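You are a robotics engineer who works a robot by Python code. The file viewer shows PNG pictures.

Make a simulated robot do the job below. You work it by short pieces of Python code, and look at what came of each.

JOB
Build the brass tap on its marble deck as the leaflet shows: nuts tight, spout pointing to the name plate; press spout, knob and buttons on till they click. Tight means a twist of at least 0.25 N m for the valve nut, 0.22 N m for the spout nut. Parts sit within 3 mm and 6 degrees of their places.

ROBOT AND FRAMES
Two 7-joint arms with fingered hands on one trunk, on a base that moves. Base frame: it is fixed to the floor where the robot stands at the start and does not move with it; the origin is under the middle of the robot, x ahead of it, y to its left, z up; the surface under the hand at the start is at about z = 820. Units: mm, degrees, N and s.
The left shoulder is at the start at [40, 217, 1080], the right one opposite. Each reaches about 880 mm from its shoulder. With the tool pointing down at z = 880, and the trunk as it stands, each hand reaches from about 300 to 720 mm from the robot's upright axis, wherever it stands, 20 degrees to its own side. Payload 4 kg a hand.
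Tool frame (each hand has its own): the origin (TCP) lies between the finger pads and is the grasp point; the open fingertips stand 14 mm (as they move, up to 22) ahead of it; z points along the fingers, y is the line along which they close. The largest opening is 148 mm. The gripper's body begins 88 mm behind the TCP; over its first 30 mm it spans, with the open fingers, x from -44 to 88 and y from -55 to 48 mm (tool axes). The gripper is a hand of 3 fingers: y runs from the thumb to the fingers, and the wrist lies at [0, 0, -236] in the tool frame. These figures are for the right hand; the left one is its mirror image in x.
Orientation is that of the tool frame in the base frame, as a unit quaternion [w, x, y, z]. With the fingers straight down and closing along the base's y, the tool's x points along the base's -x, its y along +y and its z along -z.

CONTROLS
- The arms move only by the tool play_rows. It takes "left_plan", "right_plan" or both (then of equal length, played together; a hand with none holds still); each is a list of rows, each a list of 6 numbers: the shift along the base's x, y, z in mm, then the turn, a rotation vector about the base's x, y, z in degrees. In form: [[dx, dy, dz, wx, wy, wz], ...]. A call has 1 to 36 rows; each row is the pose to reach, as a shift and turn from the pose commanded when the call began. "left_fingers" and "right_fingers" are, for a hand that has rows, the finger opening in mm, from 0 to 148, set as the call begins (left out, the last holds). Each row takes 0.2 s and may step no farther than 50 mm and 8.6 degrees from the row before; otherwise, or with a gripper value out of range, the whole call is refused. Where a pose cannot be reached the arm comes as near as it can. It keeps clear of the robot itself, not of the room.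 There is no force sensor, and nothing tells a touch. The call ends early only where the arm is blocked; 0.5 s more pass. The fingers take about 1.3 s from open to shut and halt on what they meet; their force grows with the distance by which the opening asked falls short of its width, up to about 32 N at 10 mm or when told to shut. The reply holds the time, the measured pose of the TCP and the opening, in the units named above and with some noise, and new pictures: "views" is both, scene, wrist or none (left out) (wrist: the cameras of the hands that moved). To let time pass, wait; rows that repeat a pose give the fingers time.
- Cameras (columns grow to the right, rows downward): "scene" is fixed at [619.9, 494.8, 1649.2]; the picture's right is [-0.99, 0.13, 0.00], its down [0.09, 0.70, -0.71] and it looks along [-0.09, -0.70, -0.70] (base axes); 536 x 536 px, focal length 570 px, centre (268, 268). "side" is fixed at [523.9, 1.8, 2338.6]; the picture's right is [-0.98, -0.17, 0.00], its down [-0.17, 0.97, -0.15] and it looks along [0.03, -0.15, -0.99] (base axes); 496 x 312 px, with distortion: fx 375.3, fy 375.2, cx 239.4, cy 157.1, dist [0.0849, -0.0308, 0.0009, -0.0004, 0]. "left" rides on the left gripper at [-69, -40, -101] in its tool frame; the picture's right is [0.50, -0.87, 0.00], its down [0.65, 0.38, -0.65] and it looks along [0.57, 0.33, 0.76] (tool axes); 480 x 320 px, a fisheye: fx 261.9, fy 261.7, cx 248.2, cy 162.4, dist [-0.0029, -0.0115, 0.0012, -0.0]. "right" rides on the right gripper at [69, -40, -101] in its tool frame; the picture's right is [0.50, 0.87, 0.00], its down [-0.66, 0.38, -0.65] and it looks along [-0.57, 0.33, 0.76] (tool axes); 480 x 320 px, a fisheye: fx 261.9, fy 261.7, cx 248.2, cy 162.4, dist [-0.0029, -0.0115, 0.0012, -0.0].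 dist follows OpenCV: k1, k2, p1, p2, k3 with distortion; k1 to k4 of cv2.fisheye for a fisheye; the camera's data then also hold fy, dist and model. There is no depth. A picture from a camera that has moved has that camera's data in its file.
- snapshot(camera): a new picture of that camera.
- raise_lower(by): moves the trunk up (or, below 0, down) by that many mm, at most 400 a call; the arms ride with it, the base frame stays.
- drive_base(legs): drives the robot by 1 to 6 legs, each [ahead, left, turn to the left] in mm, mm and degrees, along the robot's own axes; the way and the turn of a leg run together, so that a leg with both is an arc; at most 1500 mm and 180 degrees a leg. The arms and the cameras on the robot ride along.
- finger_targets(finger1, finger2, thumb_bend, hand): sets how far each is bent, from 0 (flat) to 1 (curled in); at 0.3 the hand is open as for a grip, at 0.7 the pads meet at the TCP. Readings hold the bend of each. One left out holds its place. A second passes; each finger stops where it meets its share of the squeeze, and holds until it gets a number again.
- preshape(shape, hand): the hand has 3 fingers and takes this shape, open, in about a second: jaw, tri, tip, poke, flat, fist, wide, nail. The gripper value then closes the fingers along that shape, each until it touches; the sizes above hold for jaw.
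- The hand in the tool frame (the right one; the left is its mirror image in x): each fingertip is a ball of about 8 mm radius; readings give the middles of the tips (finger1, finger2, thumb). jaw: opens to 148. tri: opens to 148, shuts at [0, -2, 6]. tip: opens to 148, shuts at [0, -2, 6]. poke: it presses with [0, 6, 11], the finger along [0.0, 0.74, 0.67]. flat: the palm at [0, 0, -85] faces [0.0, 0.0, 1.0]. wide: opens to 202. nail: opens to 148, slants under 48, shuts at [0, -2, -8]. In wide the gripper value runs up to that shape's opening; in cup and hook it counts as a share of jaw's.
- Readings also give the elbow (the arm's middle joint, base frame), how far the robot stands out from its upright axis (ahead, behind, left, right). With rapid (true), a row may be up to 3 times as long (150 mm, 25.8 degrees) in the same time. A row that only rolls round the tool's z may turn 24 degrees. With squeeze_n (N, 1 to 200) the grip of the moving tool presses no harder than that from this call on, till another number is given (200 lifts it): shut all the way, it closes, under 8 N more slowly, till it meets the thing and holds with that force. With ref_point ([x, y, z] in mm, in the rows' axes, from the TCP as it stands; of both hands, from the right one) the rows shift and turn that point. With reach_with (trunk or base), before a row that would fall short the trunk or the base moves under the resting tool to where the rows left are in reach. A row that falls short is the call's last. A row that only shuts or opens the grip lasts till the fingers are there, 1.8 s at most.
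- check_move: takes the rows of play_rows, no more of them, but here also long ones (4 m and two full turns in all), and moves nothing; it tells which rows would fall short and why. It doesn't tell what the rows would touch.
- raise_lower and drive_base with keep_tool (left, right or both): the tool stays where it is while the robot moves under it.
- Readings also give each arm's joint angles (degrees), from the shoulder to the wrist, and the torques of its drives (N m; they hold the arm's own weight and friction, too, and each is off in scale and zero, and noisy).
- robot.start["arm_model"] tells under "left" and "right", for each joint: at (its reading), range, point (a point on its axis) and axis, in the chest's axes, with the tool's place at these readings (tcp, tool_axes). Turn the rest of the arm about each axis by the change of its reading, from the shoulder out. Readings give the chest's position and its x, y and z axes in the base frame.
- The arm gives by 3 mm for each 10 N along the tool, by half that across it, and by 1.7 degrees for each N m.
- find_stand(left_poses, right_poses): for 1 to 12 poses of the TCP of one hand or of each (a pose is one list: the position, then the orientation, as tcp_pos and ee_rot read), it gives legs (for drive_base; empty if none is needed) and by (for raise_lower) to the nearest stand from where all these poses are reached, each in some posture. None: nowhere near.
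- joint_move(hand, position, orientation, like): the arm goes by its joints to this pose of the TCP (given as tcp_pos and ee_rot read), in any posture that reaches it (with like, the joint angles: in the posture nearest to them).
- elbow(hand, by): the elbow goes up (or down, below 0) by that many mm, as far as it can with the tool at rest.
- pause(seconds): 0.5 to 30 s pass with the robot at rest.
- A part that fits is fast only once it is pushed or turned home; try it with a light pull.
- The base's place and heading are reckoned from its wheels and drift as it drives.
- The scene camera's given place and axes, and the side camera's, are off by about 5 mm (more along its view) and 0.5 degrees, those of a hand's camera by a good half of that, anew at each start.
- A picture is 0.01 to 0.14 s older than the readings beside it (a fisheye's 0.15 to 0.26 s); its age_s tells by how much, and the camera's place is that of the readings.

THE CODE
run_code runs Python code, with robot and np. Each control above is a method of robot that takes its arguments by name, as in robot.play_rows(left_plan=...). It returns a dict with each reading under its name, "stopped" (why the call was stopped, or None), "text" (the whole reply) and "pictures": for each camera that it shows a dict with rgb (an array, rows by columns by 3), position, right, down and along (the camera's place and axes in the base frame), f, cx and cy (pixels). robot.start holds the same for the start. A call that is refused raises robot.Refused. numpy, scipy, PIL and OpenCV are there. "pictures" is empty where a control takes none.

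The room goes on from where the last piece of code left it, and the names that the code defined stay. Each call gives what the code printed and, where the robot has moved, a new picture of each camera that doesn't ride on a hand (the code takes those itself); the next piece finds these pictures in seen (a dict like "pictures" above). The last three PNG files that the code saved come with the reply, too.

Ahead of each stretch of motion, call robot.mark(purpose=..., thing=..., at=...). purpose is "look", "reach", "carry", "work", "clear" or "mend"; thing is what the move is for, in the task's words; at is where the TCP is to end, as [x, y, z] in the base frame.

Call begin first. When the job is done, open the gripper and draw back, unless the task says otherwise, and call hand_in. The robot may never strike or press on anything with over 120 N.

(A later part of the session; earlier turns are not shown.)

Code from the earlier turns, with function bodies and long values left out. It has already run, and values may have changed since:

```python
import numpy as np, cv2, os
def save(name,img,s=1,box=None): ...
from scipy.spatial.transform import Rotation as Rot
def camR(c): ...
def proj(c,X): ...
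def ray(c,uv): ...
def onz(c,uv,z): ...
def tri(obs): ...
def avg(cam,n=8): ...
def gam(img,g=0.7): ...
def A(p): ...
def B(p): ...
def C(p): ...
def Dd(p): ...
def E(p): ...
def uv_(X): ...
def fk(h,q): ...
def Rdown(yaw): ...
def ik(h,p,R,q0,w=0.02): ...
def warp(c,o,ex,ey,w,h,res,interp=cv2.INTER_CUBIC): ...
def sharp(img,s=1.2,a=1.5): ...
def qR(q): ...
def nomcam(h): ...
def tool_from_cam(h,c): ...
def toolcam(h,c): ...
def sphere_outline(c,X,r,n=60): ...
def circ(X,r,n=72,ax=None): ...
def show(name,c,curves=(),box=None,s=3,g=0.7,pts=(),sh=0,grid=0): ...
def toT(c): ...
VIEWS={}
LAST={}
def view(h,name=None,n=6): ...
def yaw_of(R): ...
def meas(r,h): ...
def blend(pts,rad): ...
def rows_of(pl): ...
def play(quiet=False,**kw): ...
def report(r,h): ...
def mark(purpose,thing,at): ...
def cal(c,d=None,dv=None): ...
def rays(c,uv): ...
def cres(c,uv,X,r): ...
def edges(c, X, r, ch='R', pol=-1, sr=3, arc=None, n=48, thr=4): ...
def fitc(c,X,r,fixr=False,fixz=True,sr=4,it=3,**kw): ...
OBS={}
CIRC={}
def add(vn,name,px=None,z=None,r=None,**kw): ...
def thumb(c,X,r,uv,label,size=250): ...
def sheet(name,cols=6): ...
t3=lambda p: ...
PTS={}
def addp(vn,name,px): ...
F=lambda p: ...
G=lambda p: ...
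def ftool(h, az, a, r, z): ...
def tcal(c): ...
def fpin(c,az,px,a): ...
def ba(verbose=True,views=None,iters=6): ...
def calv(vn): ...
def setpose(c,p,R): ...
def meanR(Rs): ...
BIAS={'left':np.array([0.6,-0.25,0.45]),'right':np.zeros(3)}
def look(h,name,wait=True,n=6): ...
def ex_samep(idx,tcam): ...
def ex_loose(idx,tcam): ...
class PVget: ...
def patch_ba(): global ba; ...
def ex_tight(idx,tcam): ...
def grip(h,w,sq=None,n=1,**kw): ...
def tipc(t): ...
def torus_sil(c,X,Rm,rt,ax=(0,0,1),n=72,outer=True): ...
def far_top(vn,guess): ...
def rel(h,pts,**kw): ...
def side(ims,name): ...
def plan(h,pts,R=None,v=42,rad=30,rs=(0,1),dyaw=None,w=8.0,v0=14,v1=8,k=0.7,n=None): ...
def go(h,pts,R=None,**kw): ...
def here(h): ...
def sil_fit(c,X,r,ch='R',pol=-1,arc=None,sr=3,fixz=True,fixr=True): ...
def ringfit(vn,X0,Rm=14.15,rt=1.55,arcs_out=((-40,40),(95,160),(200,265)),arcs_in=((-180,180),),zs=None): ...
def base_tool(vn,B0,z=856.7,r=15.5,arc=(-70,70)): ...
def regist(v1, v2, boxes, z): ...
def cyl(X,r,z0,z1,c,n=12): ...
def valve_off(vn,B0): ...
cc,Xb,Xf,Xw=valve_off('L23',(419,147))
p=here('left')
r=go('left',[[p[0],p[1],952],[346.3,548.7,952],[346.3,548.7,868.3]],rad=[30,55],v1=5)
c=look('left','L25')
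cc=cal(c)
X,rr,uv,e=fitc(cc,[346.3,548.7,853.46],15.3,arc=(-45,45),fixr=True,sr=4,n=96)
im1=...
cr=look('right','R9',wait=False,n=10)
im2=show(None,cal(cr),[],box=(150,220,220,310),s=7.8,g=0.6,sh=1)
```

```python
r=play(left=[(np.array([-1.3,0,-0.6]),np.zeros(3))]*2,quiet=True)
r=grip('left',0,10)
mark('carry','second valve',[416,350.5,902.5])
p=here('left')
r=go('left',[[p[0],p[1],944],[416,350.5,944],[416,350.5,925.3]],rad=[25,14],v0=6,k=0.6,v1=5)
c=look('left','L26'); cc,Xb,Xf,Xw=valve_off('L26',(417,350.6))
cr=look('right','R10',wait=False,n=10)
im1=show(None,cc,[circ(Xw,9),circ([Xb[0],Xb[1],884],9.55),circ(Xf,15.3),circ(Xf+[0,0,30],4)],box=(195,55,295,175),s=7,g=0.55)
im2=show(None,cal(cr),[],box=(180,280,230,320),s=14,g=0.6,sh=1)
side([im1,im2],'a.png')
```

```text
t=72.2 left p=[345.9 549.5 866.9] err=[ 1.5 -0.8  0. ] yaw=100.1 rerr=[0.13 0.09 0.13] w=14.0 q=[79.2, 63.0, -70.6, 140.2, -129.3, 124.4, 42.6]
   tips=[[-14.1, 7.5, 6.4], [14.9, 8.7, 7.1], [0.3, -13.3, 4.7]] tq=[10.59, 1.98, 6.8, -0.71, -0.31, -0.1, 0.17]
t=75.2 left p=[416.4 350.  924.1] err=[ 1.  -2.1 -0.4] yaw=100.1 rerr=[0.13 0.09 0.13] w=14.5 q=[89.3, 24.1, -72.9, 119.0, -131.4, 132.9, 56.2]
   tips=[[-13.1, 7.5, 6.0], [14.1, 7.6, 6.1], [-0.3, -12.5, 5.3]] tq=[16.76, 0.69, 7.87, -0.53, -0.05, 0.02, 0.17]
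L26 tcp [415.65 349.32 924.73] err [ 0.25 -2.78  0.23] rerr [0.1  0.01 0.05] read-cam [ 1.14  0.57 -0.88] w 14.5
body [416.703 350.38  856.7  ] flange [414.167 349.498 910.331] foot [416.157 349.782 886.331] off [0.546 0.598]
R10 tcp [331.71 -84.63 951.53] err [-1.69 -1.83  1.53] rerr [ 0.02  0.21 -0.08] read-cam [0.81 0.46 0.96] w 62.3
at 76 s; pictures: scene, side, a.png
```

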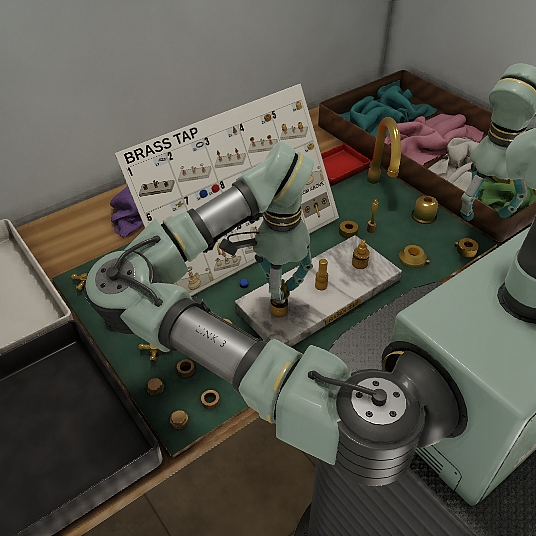

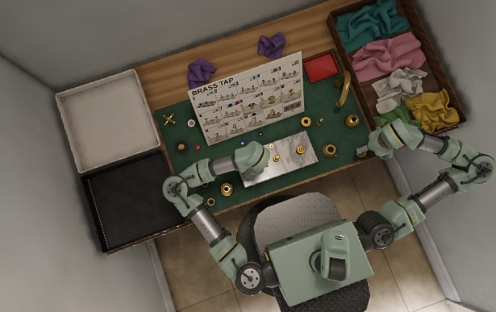

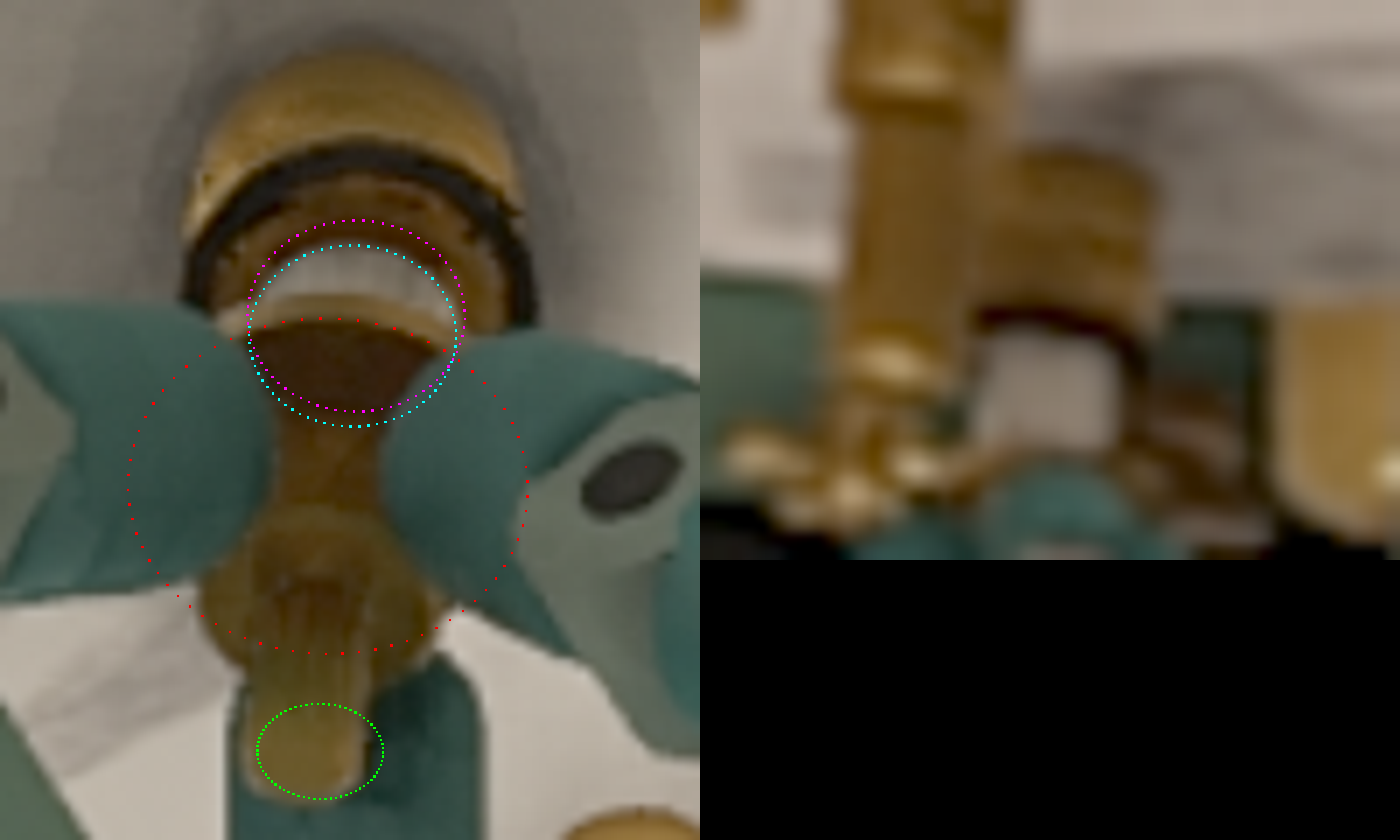

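```python
def tilt_about(h,rv,pivot_from_tcp,shift,n=2):
    rv=np.array(rv,float); r_=-np.array(pivot_from_tcp,float); pl=[]
    for i in range(1,n+1):
        f=i/n; Rm=Rot.from_rotvec(rv*f).as_matrix(); pl.append((Rm@r_-r_+np.array(shift)*f,rv*f))
    return pl
r=play(left=tilt_about('left',[-0.009,0.052,0],[0.5,0.46,-38.4],[0.4,0.4,-0.5]))
c=look('left','L27'); cc=cal(c)
Xb=base_tool('L27',(417,350.6))+c['tp']; Xf0=c['tp']+c['tR']@VIEWS['L26']['tR'].T@(Xf-VIEWS['L26']['tp']); Xw0=c['tp']+c['tR']@VIEWS['L26']['tR'].T@(Xw-VIEWS['L26']['tp'])
Xw1,rw,uv,e=fitc(cc,Xw0,9.0,fixr=True,ch='B',pol=-1,arc=(-60,60),sr=4,n=72)
print(Xb,Xf0,Xw0,Xw1,(Xb-Xw1)[:2])
show('a.png',cc,[circ(Xw1,9),circ([Xb[0],Xb[1],884],9.55),circ(Xf0,15.3),circ(Xf0+[0,0,30],4)],box=(195,55,295,175),s=7,g=0.55)
```

```text
t=76.6 left p=[418.7 351.2 924.7] err=[ 0.9 -1.6  0.7] yaw=99.9 rerr=[ 0.23  0.09 -0.09] w=14.5 q=[89.0, 24.5, -72.7, 116.2, -129.3, 132.9, 53.7]
   tips=[[-13.1, 7.5, 6.0], [13.1, 8.5, 5.3], [-0.3, -12.5, 5.3]] tq=[17.75, -0.39, 7.52, -0.91, 0.08, 0.2, 0.14]
L27 tcp [418.99 350.22 925.09] err [ 1.19 -2.62  1.11] rerr [ 0.23  0.04 -0.02] read-cam [ 0.11  0.3  -1.14] w 14.5
[417.268 349.819 856.7  ] [416.757 350.307 910.782] [417.484 350.428 886.71 ] [417.738 350.202 886.71 ] [-0.471 -0.383]
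at 77 s; pictures: scene, side, a.png
```

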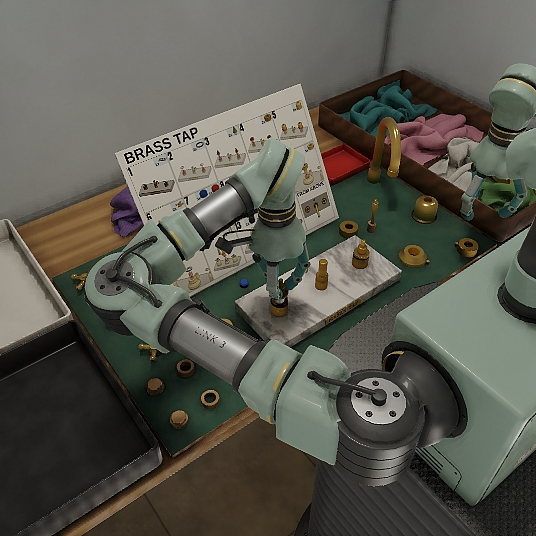

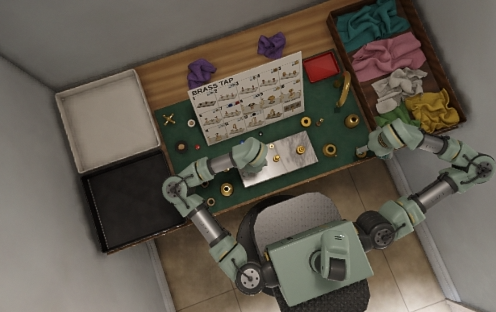

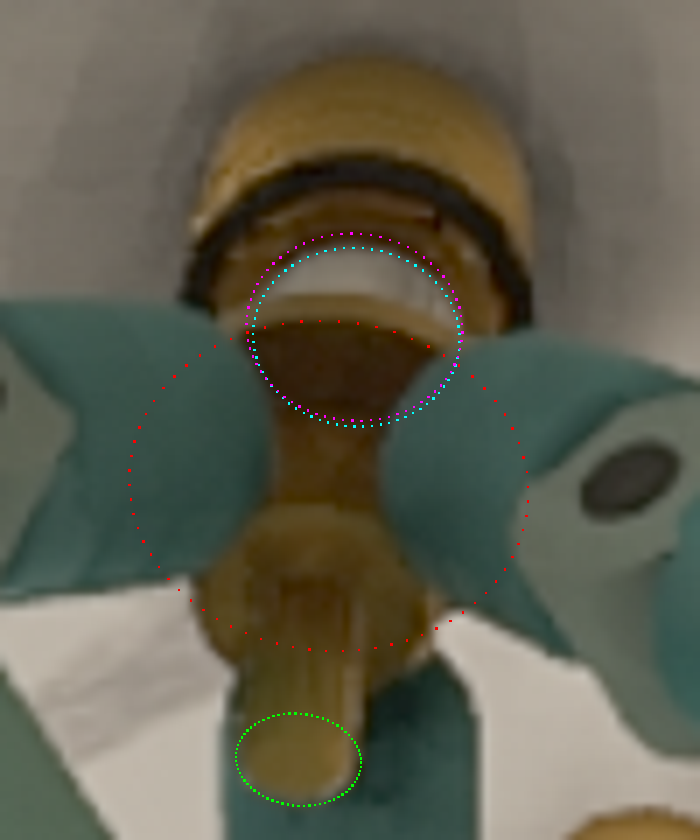

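```python
e0=meas(LAST['r'],'left')[0]-here('left')
r=rel('left',[[-0.3,-0.25,-2],[-0.3,-0.25,-8.5]],v=3,rad=1)
e=meas(r,'left')[0]-here('left'); print(e0,e)
if e[2]<2.2:
    r=rel('left',[[0,0,-15.5]],v=6,v1=3)
c=look('left','L28'); cc=cal(c)
cr=look('right','R11',wait=False,n=10)
im1=show(None,cc,[],box=(190,70,300,180),s=7.3,g=0.55)
im2=show(None,cal(cr),[],box=(180,280,230,320),s=14,g=0.6,sh=1)
side([im1,im2],'a.png')
```

```text
t=78.4 left p=[417.9 353.1 916.6] err=[0.4 0.5 1.1] yaw=99.9 rerr=[ 0.23  0.09 -0.09] w=13.9 q=[88.0, 24.5, -73.2, 116.7, -129.9, 132.2, 54.3]
   tips=[[-12.7, 7.9, 5.9], [13.7, 8.7, 6.7], [-0.3, -12.5, 5.3]] tq=[16.73, 0.83, 7.76, -0.17, 0.03, 0.13, 0.18]
[ 0.661 -0.339 -0.377] [-0.217  2.082  0.323]
t=79.4 left p=[419.7 352.2 903.4] err=[ 2.2 -0.4  3.4] yaw=100.0 rerr=[ 0.18 -0.24  0.02] w=13.7 q=[86.7, 24.8, -73.9, 116.9, -131.0, 131.0, 54.6]
   tips=[[-12.7, 7.9, 5.9], [14.1, 7.5, 5.4], [-0.3, -12.5, 5.3]] tq=[14.31, 0.66, 5.72, -0.01, 0.02, 0.08, 0.2]
L28 tcp [419.81 349.77 904.24] err [ 2.31 -2.83  4.26] rerr [ 0.11 -0.18  0.08] read-cam [-0.26  2.8  -1.57] w 13.7
R11 tcp [331.95 -84.98 950.97] err [-1.45 -2.18  0.97] rerr [ 0.02  0.21 -0.08] read-cam [ 1.74 -0.31 -0.44] w 62.3
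at 80 s; pictures: scene, side, a.png
```

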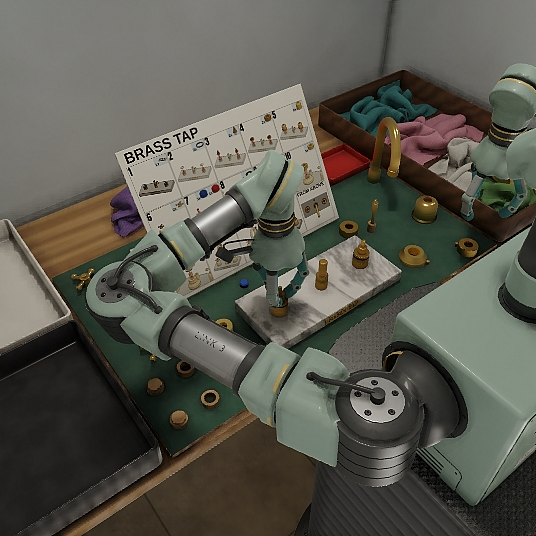

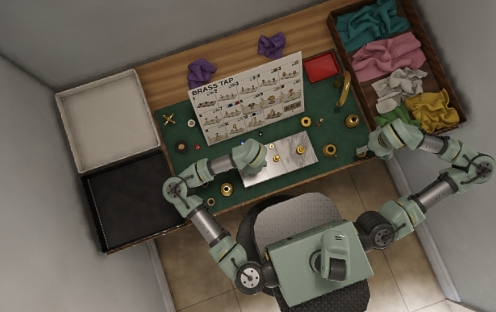

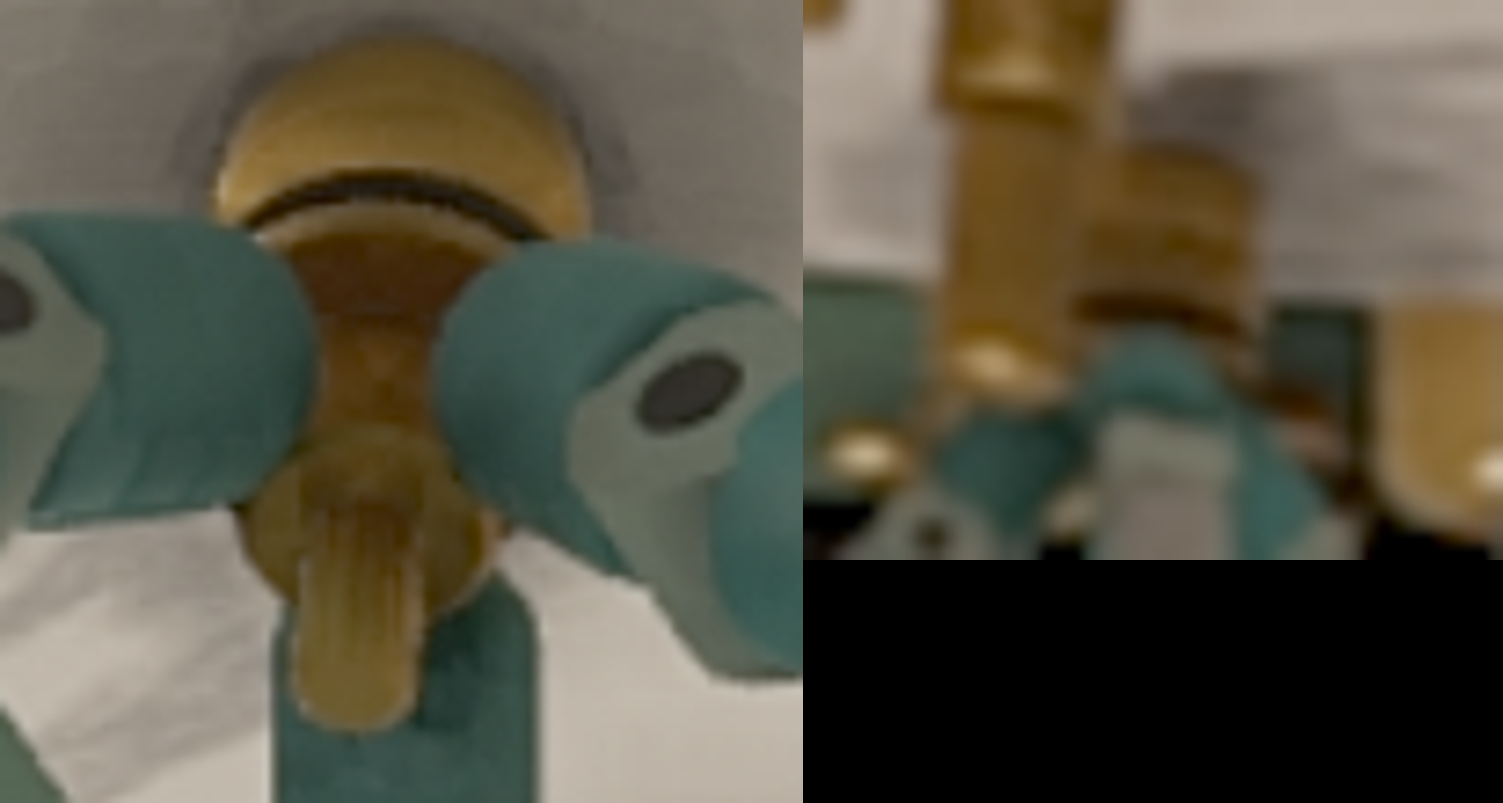

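```python
mark('clear','second valve',[419,350,904])
r=grip('left',34,quiet=True)
c=look('left','L29',wait=False)
cS1=cal('S1'); H=lambda p:(330+p[0]/7,100+p[1]/7)
def on_plane(c,uv,axis,val):
    d=ray(c,uv); o=c['position']; return o+d*(val-o[axis])/d[axis]
for p in [(455,528),(1000,880)]: print('bottom',onz(cS1,H(p),824))
for p in [(475,355),(1120,740)]: print('top',[on_plane(cS1,H(p),1,u) for u in (-135,-145)])
print('pin',tri([(cS1,H((886,1003))),(calv('R3'),(200+190/10,40+403/10))]))
print('flange pin',tri([(cS1,H((685,1132))),(calv('R3'),t3((678,472)))]))
print('bellR',tri([(cS1,H((685,697))),(calv('R3'),t3((256,261)))]))
print('bellL',tri([(cal('S0'),A((1248,686))),(calv('L1'),(230+1205/9,60+750/9)),(calv('L8'),t3((657,635))),(calv('L3'),t3((1355,545)))]))
for p in [(0,105),(200,45),(420,0)]: print('wall R3',[onz(calv('R3'),t3(p),z).round(0) for z in (825,880,900)])
show('a.png',cal(c),box=(190,70,300,190),s=6,g=0.55)
show('b.png',calv('R3'),box=(0,0,300,120),s=5,g=0.5)
```

```text
L29 tcp [418.73 351.34 901.4 ] err [ 1.23 -1.25  1.43] rerr [0.25 0.01 0.01] read-cam [0.88 0.36 0.66] w 33.8
bottom [ 618.062 -160.605  824.   ]
bottom [ 379.78  -161.552  824.   ]
top [array([ 602.556, -135.   ,  913.301]), array([ 610.56 , -145.   ,  905.198])]
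top [array([ 342.966, -135.   ,  916.628]), array([ 348.122, -145.   ,  908.56 ])]
pin (array([356.197, -74.61 , 836.089]), [array([-0.12, -0.07]), array([ 0.31, -0.13])])
flange pin (array([354.715,  14.72 , 834.379]), [array([0.1 , 0.08]), array([-0.22,  0.09])])
bellR (array([464.068, -94.447, 875.6  ]), [array([0.1 , 0.17]), array([-0.48,  0.19])])
bellL (array([371.158, 474.102, 875.184]), [array([-0.13,  0.07]), array([ 0.12, -0.5 ]), array([-0.34, -0.82]), array([0.72, 1.27])])
wall R3 [array([ 616., -164.,  825.]), array([ 547., -164.,  880.]), array([ 522., -164.,  900.])]
wall R3 [array([ 503., -156.,  825.]), array([ 462., -157.,  880.]), array([ 447., -158.,  900.])]
wall R3 [array([ 423., -152.,  825.]), array([ 401., -155.,  880.]), array([ 393., -156.,  900.])]
at 81 s; pictures: scene, side, a.png, b.png
```

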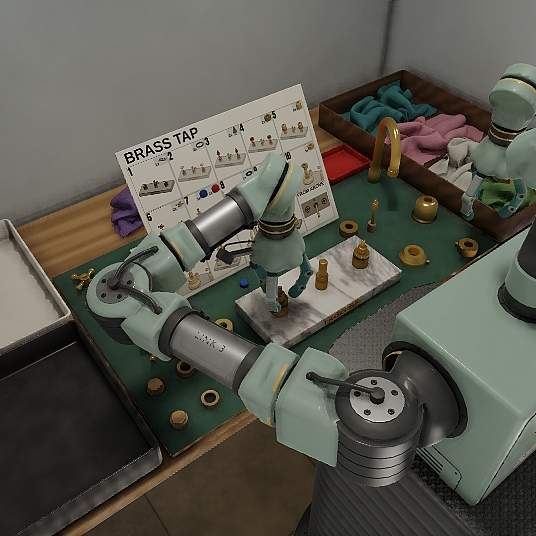

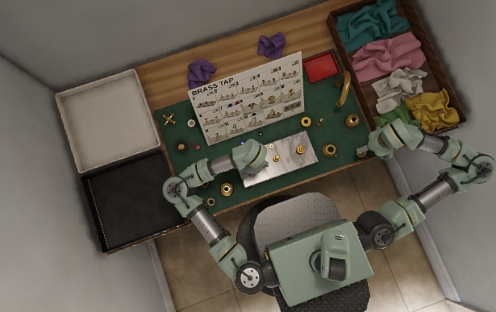

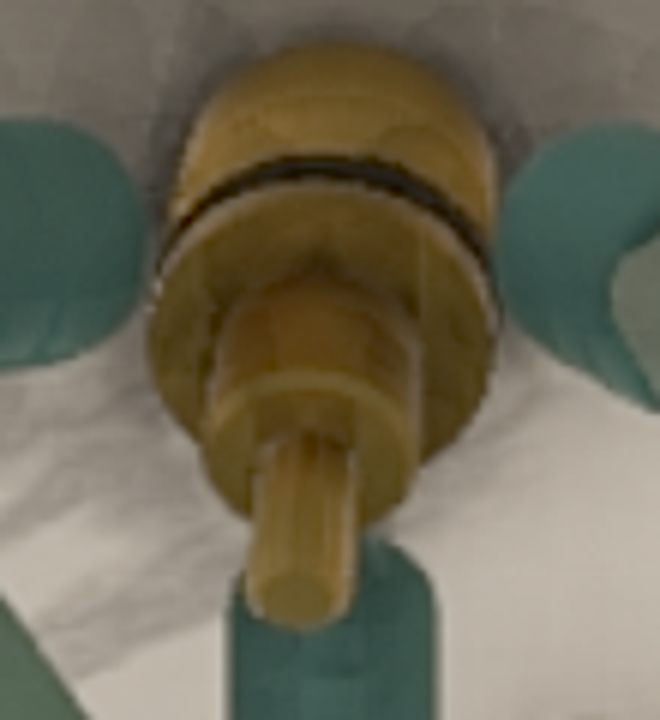

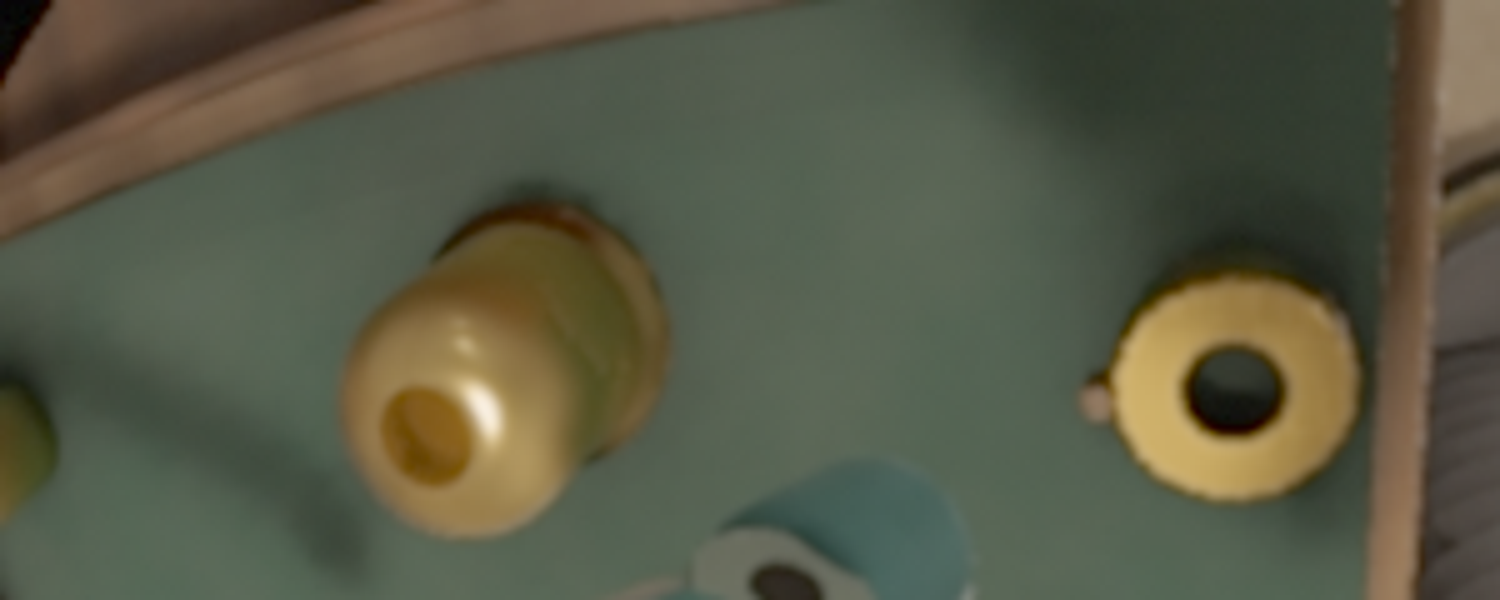

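```python
BIAS['right']=np.array([-1.4,-1.0,1.1]); BIAS['left']=np.array([0.7,-1.6,0.8])
def pl_(h,pts,R=None,**kw): return plan(h,np.atleast_2d(np.array(pts,float))-BIAS[h],R,**kw)
p=here('left')
plL=pl_('left',[[p[0],p[1],955],[385,590,955]],Rdown(100),rad=25,rs=(0.15,1))
plR=pl_('right',[[332,-80.3,845.3]],Rdown(170),rs=(0,0.6),v1=5,w=8.3)
print(len(plL),len(plR))
mark('reach','valve nut',[332,-80.3,845.3])
r=play(left=plL,right=plR,right_fingers=54)
c=look('right','R12'); cc=cal(c)
X,rr=add('R12','nutRh',pol=1,sr=5); add('R12','nutR',arc=[(-35,35),(95,150),(210,265)],sr=4); print(c['tR'].T@(X-c['tp']))
sheet('b.png')
show('a.png',cc,[circ(CIRC['nutRh'][:3],CIRC['nutRh'][3])],pts=[PTS[k] for k in ['bodyRh','flangeh','deckBR']],g=0.6)
```

```text
10 17
t=85.3 left p=[385.  591.4 954.6] err=[ 0.7 -0.2  0.4] yaw=100.0 rerr=[0.04 0.23 0.02] w=33.6 q=[97.0, 65.1, -74.7, 126.3, -123.8, 133.7, 23.6]
   tips=[[-22.4, 13.5, 6.0], [22.6, 12.5, 5.2], [-0.1, -24.9, 6.5]] tq=[11.22, -1.4, 7.2, -1.57, -0.07, 0.06, 0.15]
t=85.3 right p=[330.3 -80.1 845.1] err=[-3.1 -0.8  0.9] yaw=170.0 rerr=[ 0.15 -0.06  0.04] w=53.8 q=[106.3, 81.8, -107.3, 138.4, -122.8, 105.7, -56.6]
   tips=[[30.2, 16.7, 5.3], [-30.4, 16.7, 6.5], [0.0, -35.3, 6.8]] tq=[6.71, -3.07, 5.12, -0.39, -0.07, -0.08, -0.01]
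R12 tcp [330.51 -80.06 845.47] err [-2.89 -0.76  1.27] rerr [ 0.22 -0.08  0.06] read-cam [ 1.78  1.12 -0.28] w 53.8
R12 nutRh [332.26 -81.74 847.01] 9.17 45 0.15
R12 nutR [332.98 -81.47 846.98] 20.05 17 0.38
[ 2.014  1.341 -1.546]
at 86 s; pictures: scene, side, b.png, a.png
```

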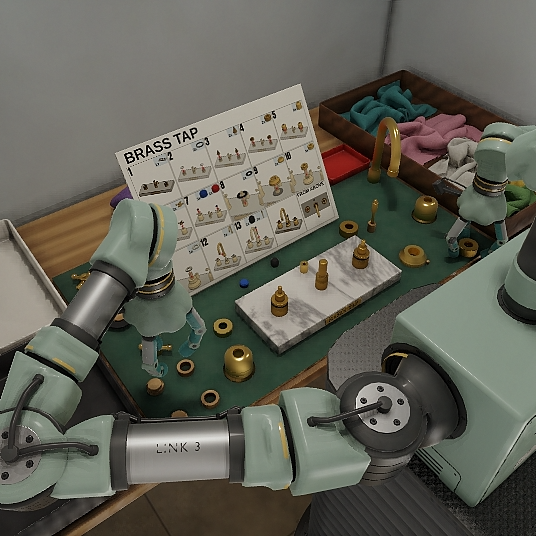

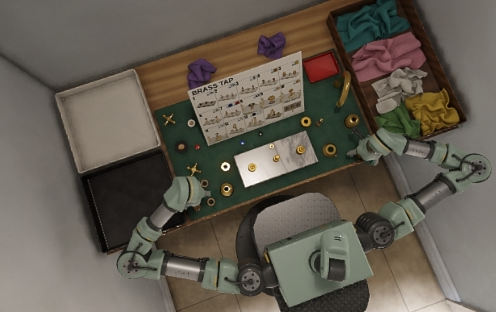

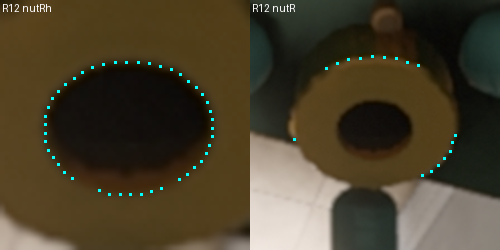

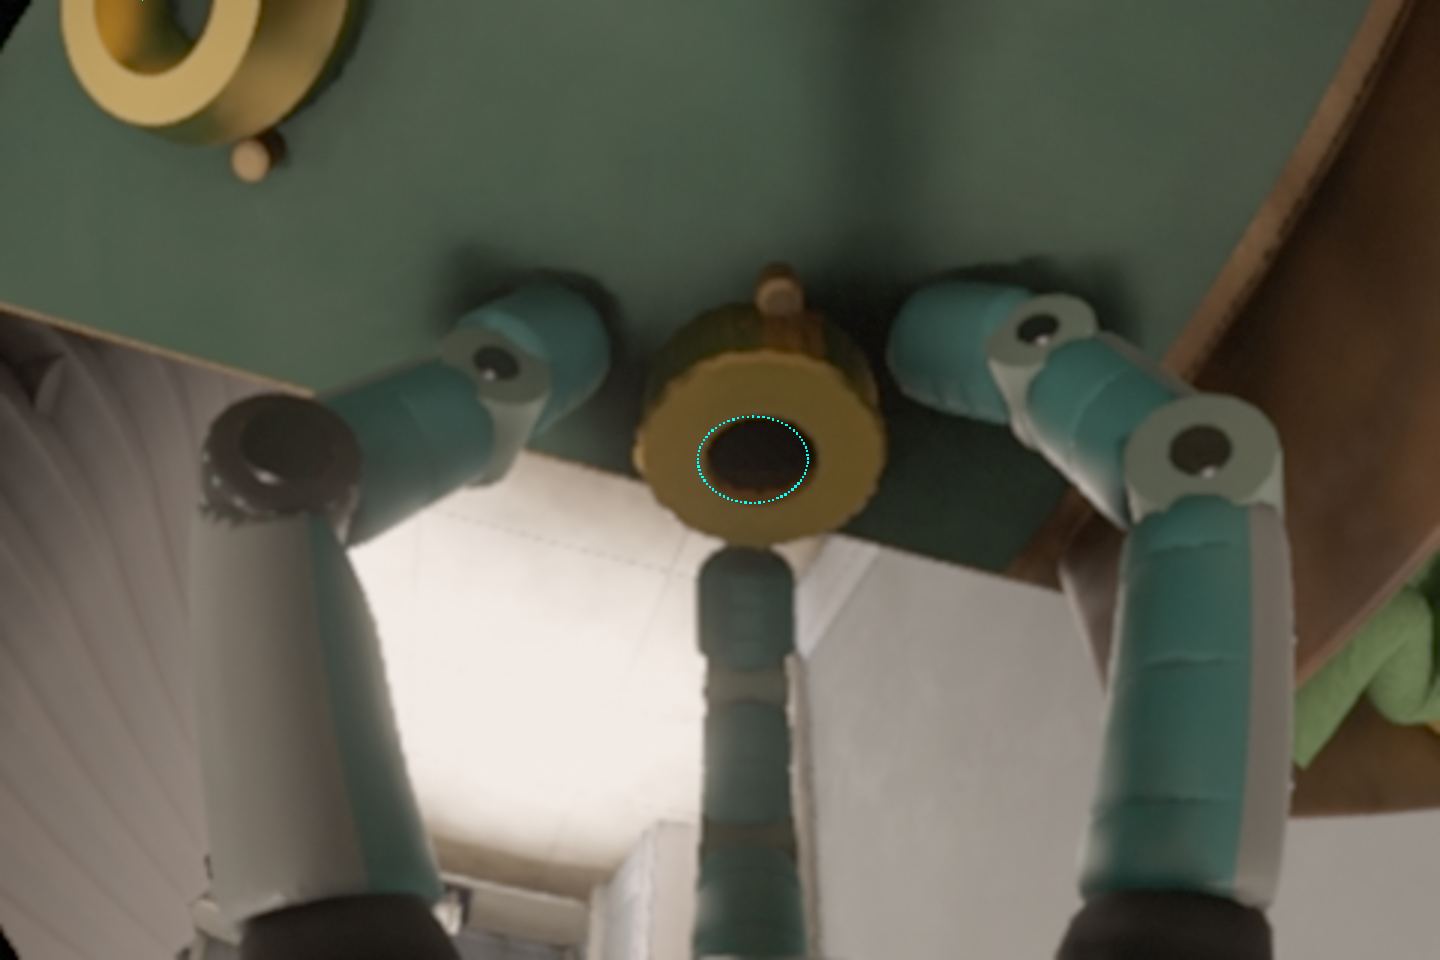

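```python
add('R12','flh',pol=1,ch='G',arc=(-180,180),fixr=True,sr=5); add('R12','flt',arc=(120,290),fixr=True,sr=5)
addp('R12','pinN',t3((779,297))); addp('R3','pinN',(200+190/10,40+403/10)); addp('S1','pinN',H((886,1003)))
addp('R12','pinF',t3((250,161))); addp('R3','pinF',t3((678,472))); addp('S1','pinF',H((685,1132)))
addp('R3','bellRh',t3((256,261))); addp('S1','bellRh',H((685,697)))
addp('S0','bellLh',A((1248,686))); addp('L1','bellLh',(230+1205/9,60+750/9))
sheet('b.png')
del OBS[('L19','bRbore')]; OBS.pop(('L20','v1fl'),None)
ba(verbose=['bLbore','bodyRh','risertop','guideh','nutR','nutRh','nutB','flh','deckBR','deckFL','R12','R3','R1','bellRh','bellLh'])
c=VIEWS['R12']; X,rr,uv,e=fitc(cal(c),CIRC['nutRh'][:3],9.1,pol=1,sr=4); print(X-c['tp'],c['tR'].T@(X-c['tp']),tipc(c['tips']))
cl=look('left','L30',wait=False); show('a.png',cal(cl),g=0.6,pts=[PTS[k] for k in ['bellLh','risertop']]+[[417,350.6,918]])
```

```text
R12 flh [383.48  27.23 849.5 ] 12.16 22 0.15
R12 flt [383.73  27.26 849.5 ] 20.07 15 0.02
left [ 1.77  4.77  0.69  0.14 -0.05 -0.27] [0.34 0.55 0.69 0.08 0.1  0.08]
right [-1.55 -0.27 -0.03 -0.46 -0.32 -0.07] [0.41 0.58 0.71 0.1  0.12 0.1 ]
scene [ 9.13 -3.44 -2.    0.03  0.8   0.4 ] [2.26 2.98 1.35 0.15 0.11 0.06]
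bLbore [416.99 350.8  883.83   9.54] [0.34 0.44 0.95 0.06]
flh [383.79  28.49 849.38  12.35] [0.33 0.41 0.89 0.09]
nutB [524.48  79.65 846.14  20.23] [0.42 0.39 0.95 0.12]
nutR [332.26 -80.7  846.21  20.18] [0.35 0.36 0.92 0.08]
nutRh [332.13 -80.82 846.62   9.09] [0.35 0.36 0.91 0.05]
bellLh [370.78 474.23 875.67] [0.9  0.77 1.37]
bellRh [464.41 -94.82 875.23] [1.07 0.69 1.53]
bodyRh [418.83 148.36 883.82] [0.6  1.   0.94]
deckBR [488.24  96.05 856.59] [0.6  0.62 1.07]
deckFL [352.39 402.58 856.56] [0.61 0.54 1.05]
guideh [469.9  250.01 876.4 ] [0.49 0.63 0.98]
risertop [417.43 249.31 922.69] [0.46 0.66 0.95]
dv R1 [-0.22  0.18 -0.09 -0.01 -0.02 -0.01]
dv R12 [-0.16  0.42 -0.17 -0.04  0.04  0.1 ]
dv R3 [-0.02 -0.43  0.14 -0.01 -0.01 -0.1 ]
pins [  9.8  77.5 -18.6  11.   65.4 -50.3] cost 429.9
big ('L1', 'leafBL') [-2.1 -0.5]
big ('tip', 'right', 0) [2.4]
big ('tip', 'left', 0) [2.2]
big ('tip', 'left', 2) [1.6]
big ('same', 'nutL', 'nutLh') [ 0.9  1.4 -2.5]
big ('same', 'nutR', 'nutRh') [ 0.8  0.8 -2.7]
[ 1.434 -1.517  1.147] [ 1.675  1.242 -1.151] (array([-0.1  , -0.472,  6.2  ]), np.float64(26.827835871315486))
L30 tcp [385.31 590.51 955.62] err [ 1.01 -1.09  1.42] rerr [0.03 0.24 0.04] read-cam [-0.42  0.8  -1.7 ] w 33.6
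at 86 s; pictures: b.png, a.png
```

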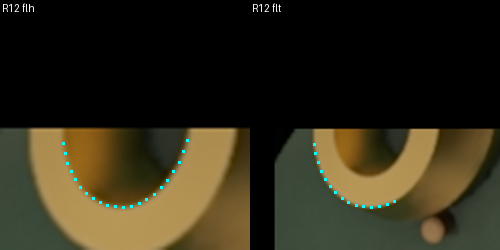

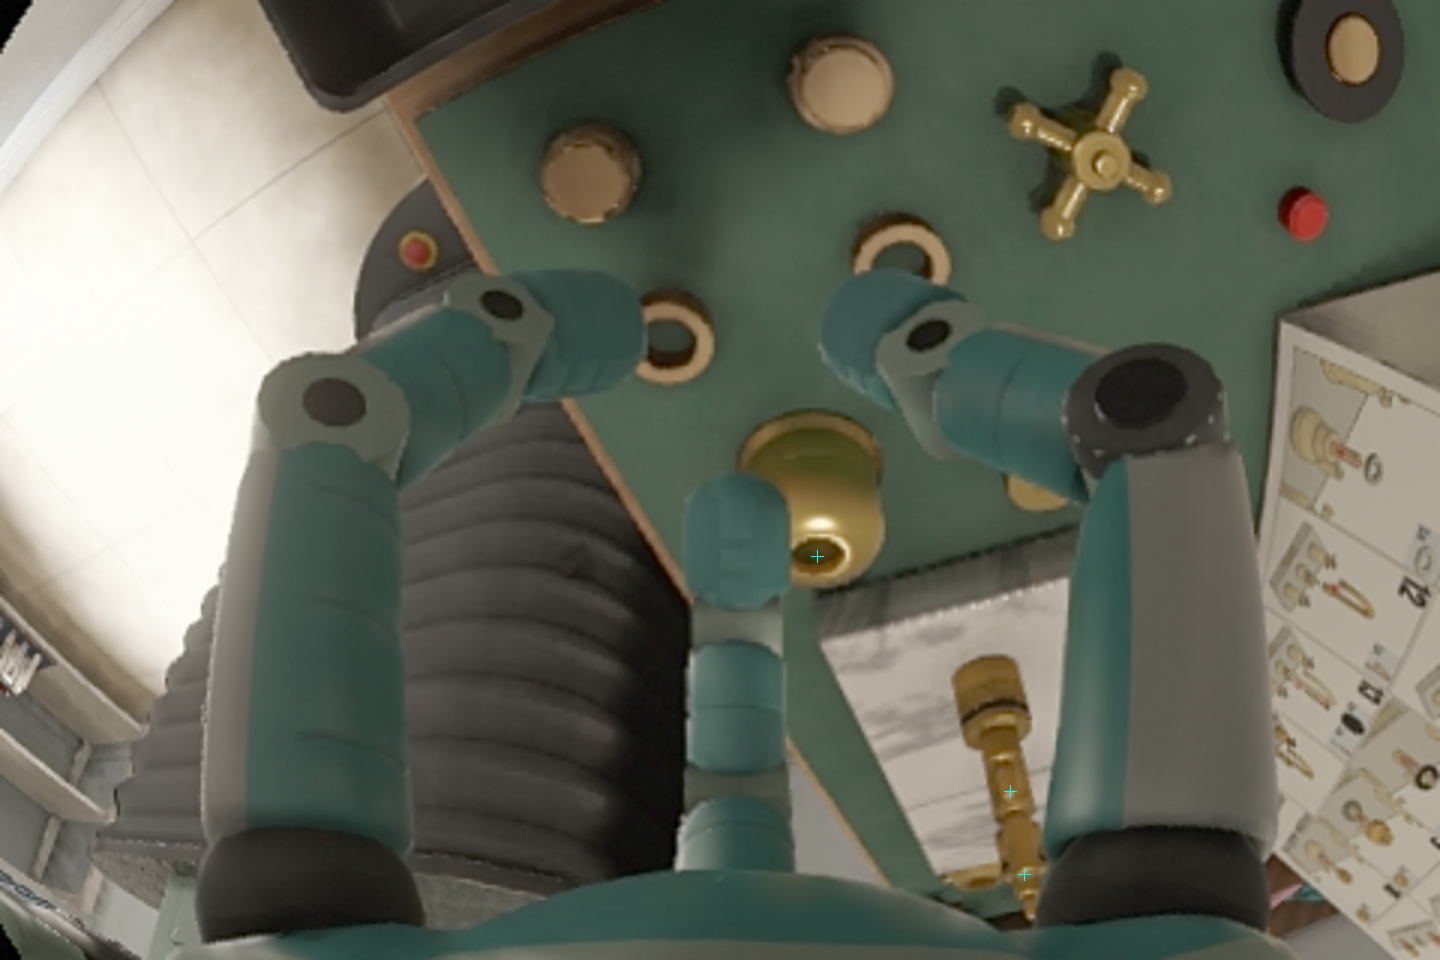

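```python
r=play(right=[(np.array([1.3,-1.3,0]),np.zeros(3))],quiet=True)
r=grip('right',0,16); print(tipc(r['right_fingertips']))
c=look('right','R13',wait=False); X,rr,uv,e=fitc(cal(c),CIRC['nutRh'][:3],9.1,pol=1,sr=4); print(c['tR'].T@(X-c['tp']),rr)
BIAS['right']=np.array([-1.8,-0.9,1.1])
p=here('right')
plR=pl_('right',[[p[0],p[1],915],[385,150,960],[417,350.6,960],[417,350.6,911]],dyaw=138,rad=[30,60,22],v0=8,v1=5,rs=(0.06,0.9))
print(len(plR)); print(robot.check_move(right_plan=rows_of(plR))['text'])
```

```text
t=87.9 right p=[333.2 -81.3 844.6] err=[-1.5 -0.7  0.4] yaw=170.0 rerr=[ 0.15 -0.06  0.04] w=36.3 q=[106.2, 81.8, -107.3, 137.9, -122.9, 105.6, -57.1]
   tips=[[20.8, 12.3, 4.9], [-21.4, 12.1, 5.9], [-0.3, -25.6, 5.0]] tq=[7.28, -3.98, 5.52, -0.41, -0.03, -0.03, -0.02]
(array([-0.238, -0.811,  5.267]), np.float64(16.789230131819725))
R13 tcp [333.01 -81.18 845.08] err [-1.69 -0.58  0.88] rerr [ 0.2  -0.03  0.01] read-cam [ 2.56  0.92 -0.47] w 36.3
[-0.863 -0.671 -1.53 ] 9.293366975087856
24
every row is in reach
right fingertips at the last pose, as now bent (base frame): [[530.0, -172.0, 906.0], [513.0, -212.0, 905.0], [487.0, -177.0, 906.0]]
at 88 s; pictures: scene, side
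```

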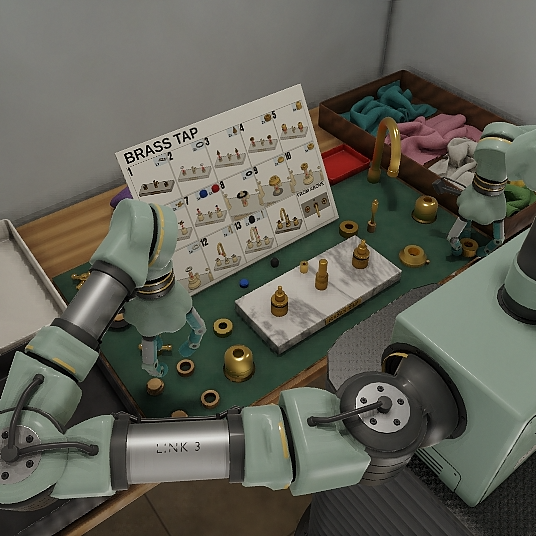

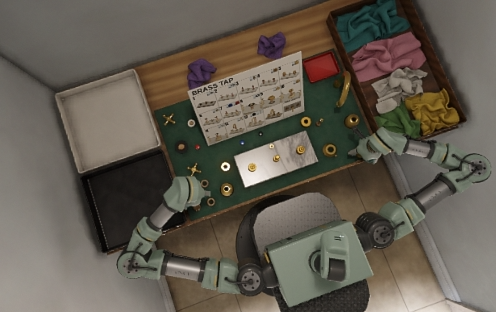

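```python
mark('carry','valve nut',[417,350.6,898])
r=play(right=plR)
c=look('right','R14'); cc=cal(c); cl=look('left','L31',wait=False)
Xn,rr,uv,e=fitc(cc,c['tp']+c['tR']@np.array([-0.8,-0.7,-1.5]),9.3,pol=1,sr=3,arc=(-100,100),fixr=True); print('nut',Xn,c['tR'].T@(Xn-c['tp']))
Xb=base_tool('R14',(417,350.6))+c['tp']; print('body',Xb)
im1=show(None,cc,[circ(Xn,9.3),circ(Xb,15.5),circ([Xb[0],Xb[1],918],4),circ([Xb[0],Xb[1],888],15.3)],box=(190,60,310,210),s=6,g=0.55)
im2=show(None,cal(cl),[circ(Xn,20),circ(Xn+[0,0,-18],20),circ([417,350.6,888],15.3)],box=(290,205,380,295),s=10,g=0.6,sh=.7)
side([im1,im2],'a.png')
```

```text
t=93.9 right p=[417.3 350.8 912.1] err=[-1.5 -0.7  2.2] yaw=-52.2 rerr=[-0.23 -0.02 -0.18] w=36.2 q=[109.4, 3.2, -98.9, 102.1, -101.0, 94.4, -150.0]
   tips=[[20.9, 11.3, 5.5], [-21.4, 12.1, 5.9], [-0.3, -25.2, 5.3]] tq=[17.84, 2.36, 6.3, -2.59, 0.09, 0.03, -0.1]
R14 tcp [419.15 351.06 911.3 ] err [ 0.35 -0.44  1.4 ] rerr [-0.17 -0.04 -0.18] read-cam [-0.52  0.54  1.67] w 36.2
L31 tcp [385.97 590.61 955.05] err [ 1.67 -0.99  0.85] rerr [-0.07  0.29  0.03] read-cam [ 0.48  0.44 -1.42] w 33.6
nut [419.456 350.202 912.803] [-0.873 -0.284 -1.5  ]
body [418.41 351.96 856.7 ]
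at 94 s; pictures: scene, side, a.png
```

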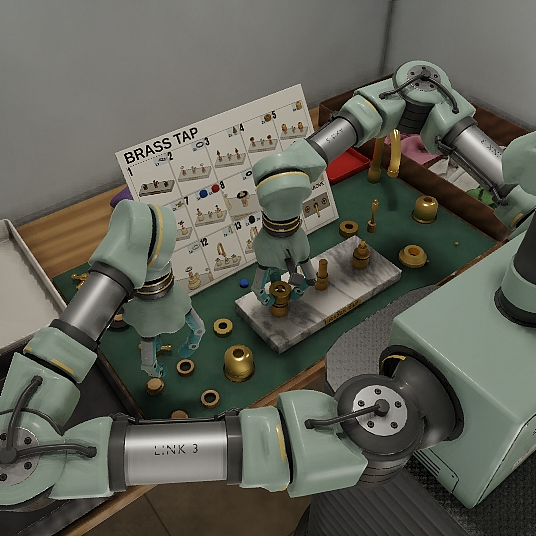

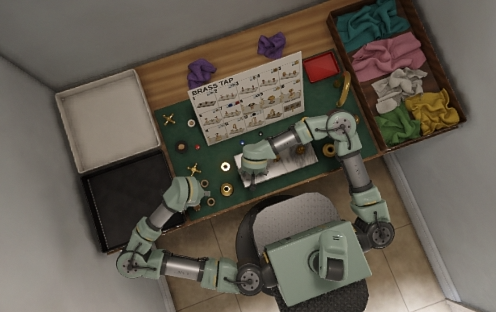

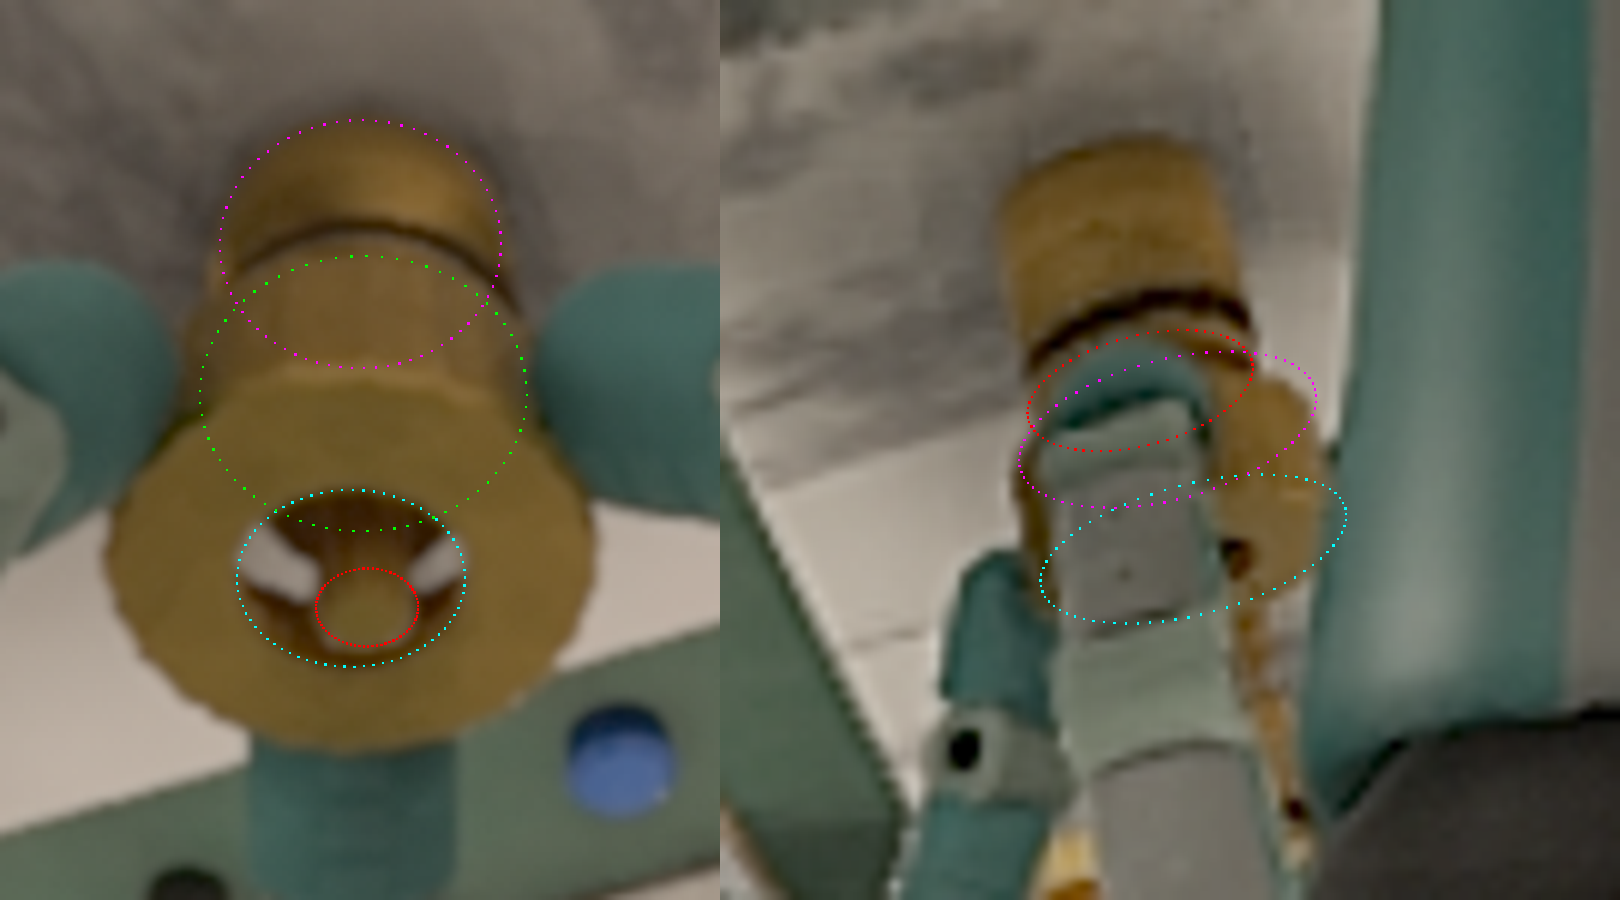

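```python
BIAS['right']=np.array([0.2,-0.5,1.3])
r=rel('right',[[-0.9,1.5,-2],[-0.9,1.5,-9.5]],v=3,rad=1)
c=look('right','R15'); cc=cal(c)
Xn,rr,uv,e=fitc(cc,c['tp']+c['tR']@np.array([-0.8,-0.4,-1.5]),9.3,pol=1,sr=3,arc=(-100,100),fixr=True); print('nut',Xn,c['tR'].T@(Xn-c['tp']))
Xb=base_tool('R15',(418,351.6))+c['tp']; print('body',Xb)
cl=look('left','L32',wait=False)
im1=show(None,cc,[circ(Xn,9.3),circ(Xb,15.5),circ([Xb[0],Xb[1],918],4)],box=(190,60,310,210),s=6,g=0.55)
im2=show(None,cal(cl),[],box=(290,205,380,295),s=10,g=0.6,sh=.7)
side([im1,im2],'a.png')
```

```text
t=95.5 right p=[415.4 352.5 904.1] err=[-2.5 -0.5  3.7] yaw=-52.2 rerr=[-0.23 -0.02 -0.18] w=36.3 q=[108.4, 2.8, -99.4, 102.4, -101.8, 93.5, -148.9]
   tips=[[20.7, 12.0, 4.8], [-20.4, 12.5, 5.5], [-0.3, -25.2, 5.3]] tq=[16.85, 1.42, 6.15, -2.29, 0.1, -0.07, -0.01]
R15 tcp [416.62 352.16 903.24] err [-1.28 -0.84  2.84] rerr [-0.22 -0.1  -0.17] read-cam [-0.01  1.96  1.76] w 36.3
nut [416.861 351.46  904.748] [-0.711 -0.242 -1.501]
body [418.162 351.056 856.7  ]
L32 tcp [385.94 590.57 955.05] err [ 1.64 -1.03  0.85] rerr [-0.07  0.29  0.03] read-cam [ 0.53  0.52 -1.41] w 33.6
at 96 s; pictures: scene, side, a.png
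```

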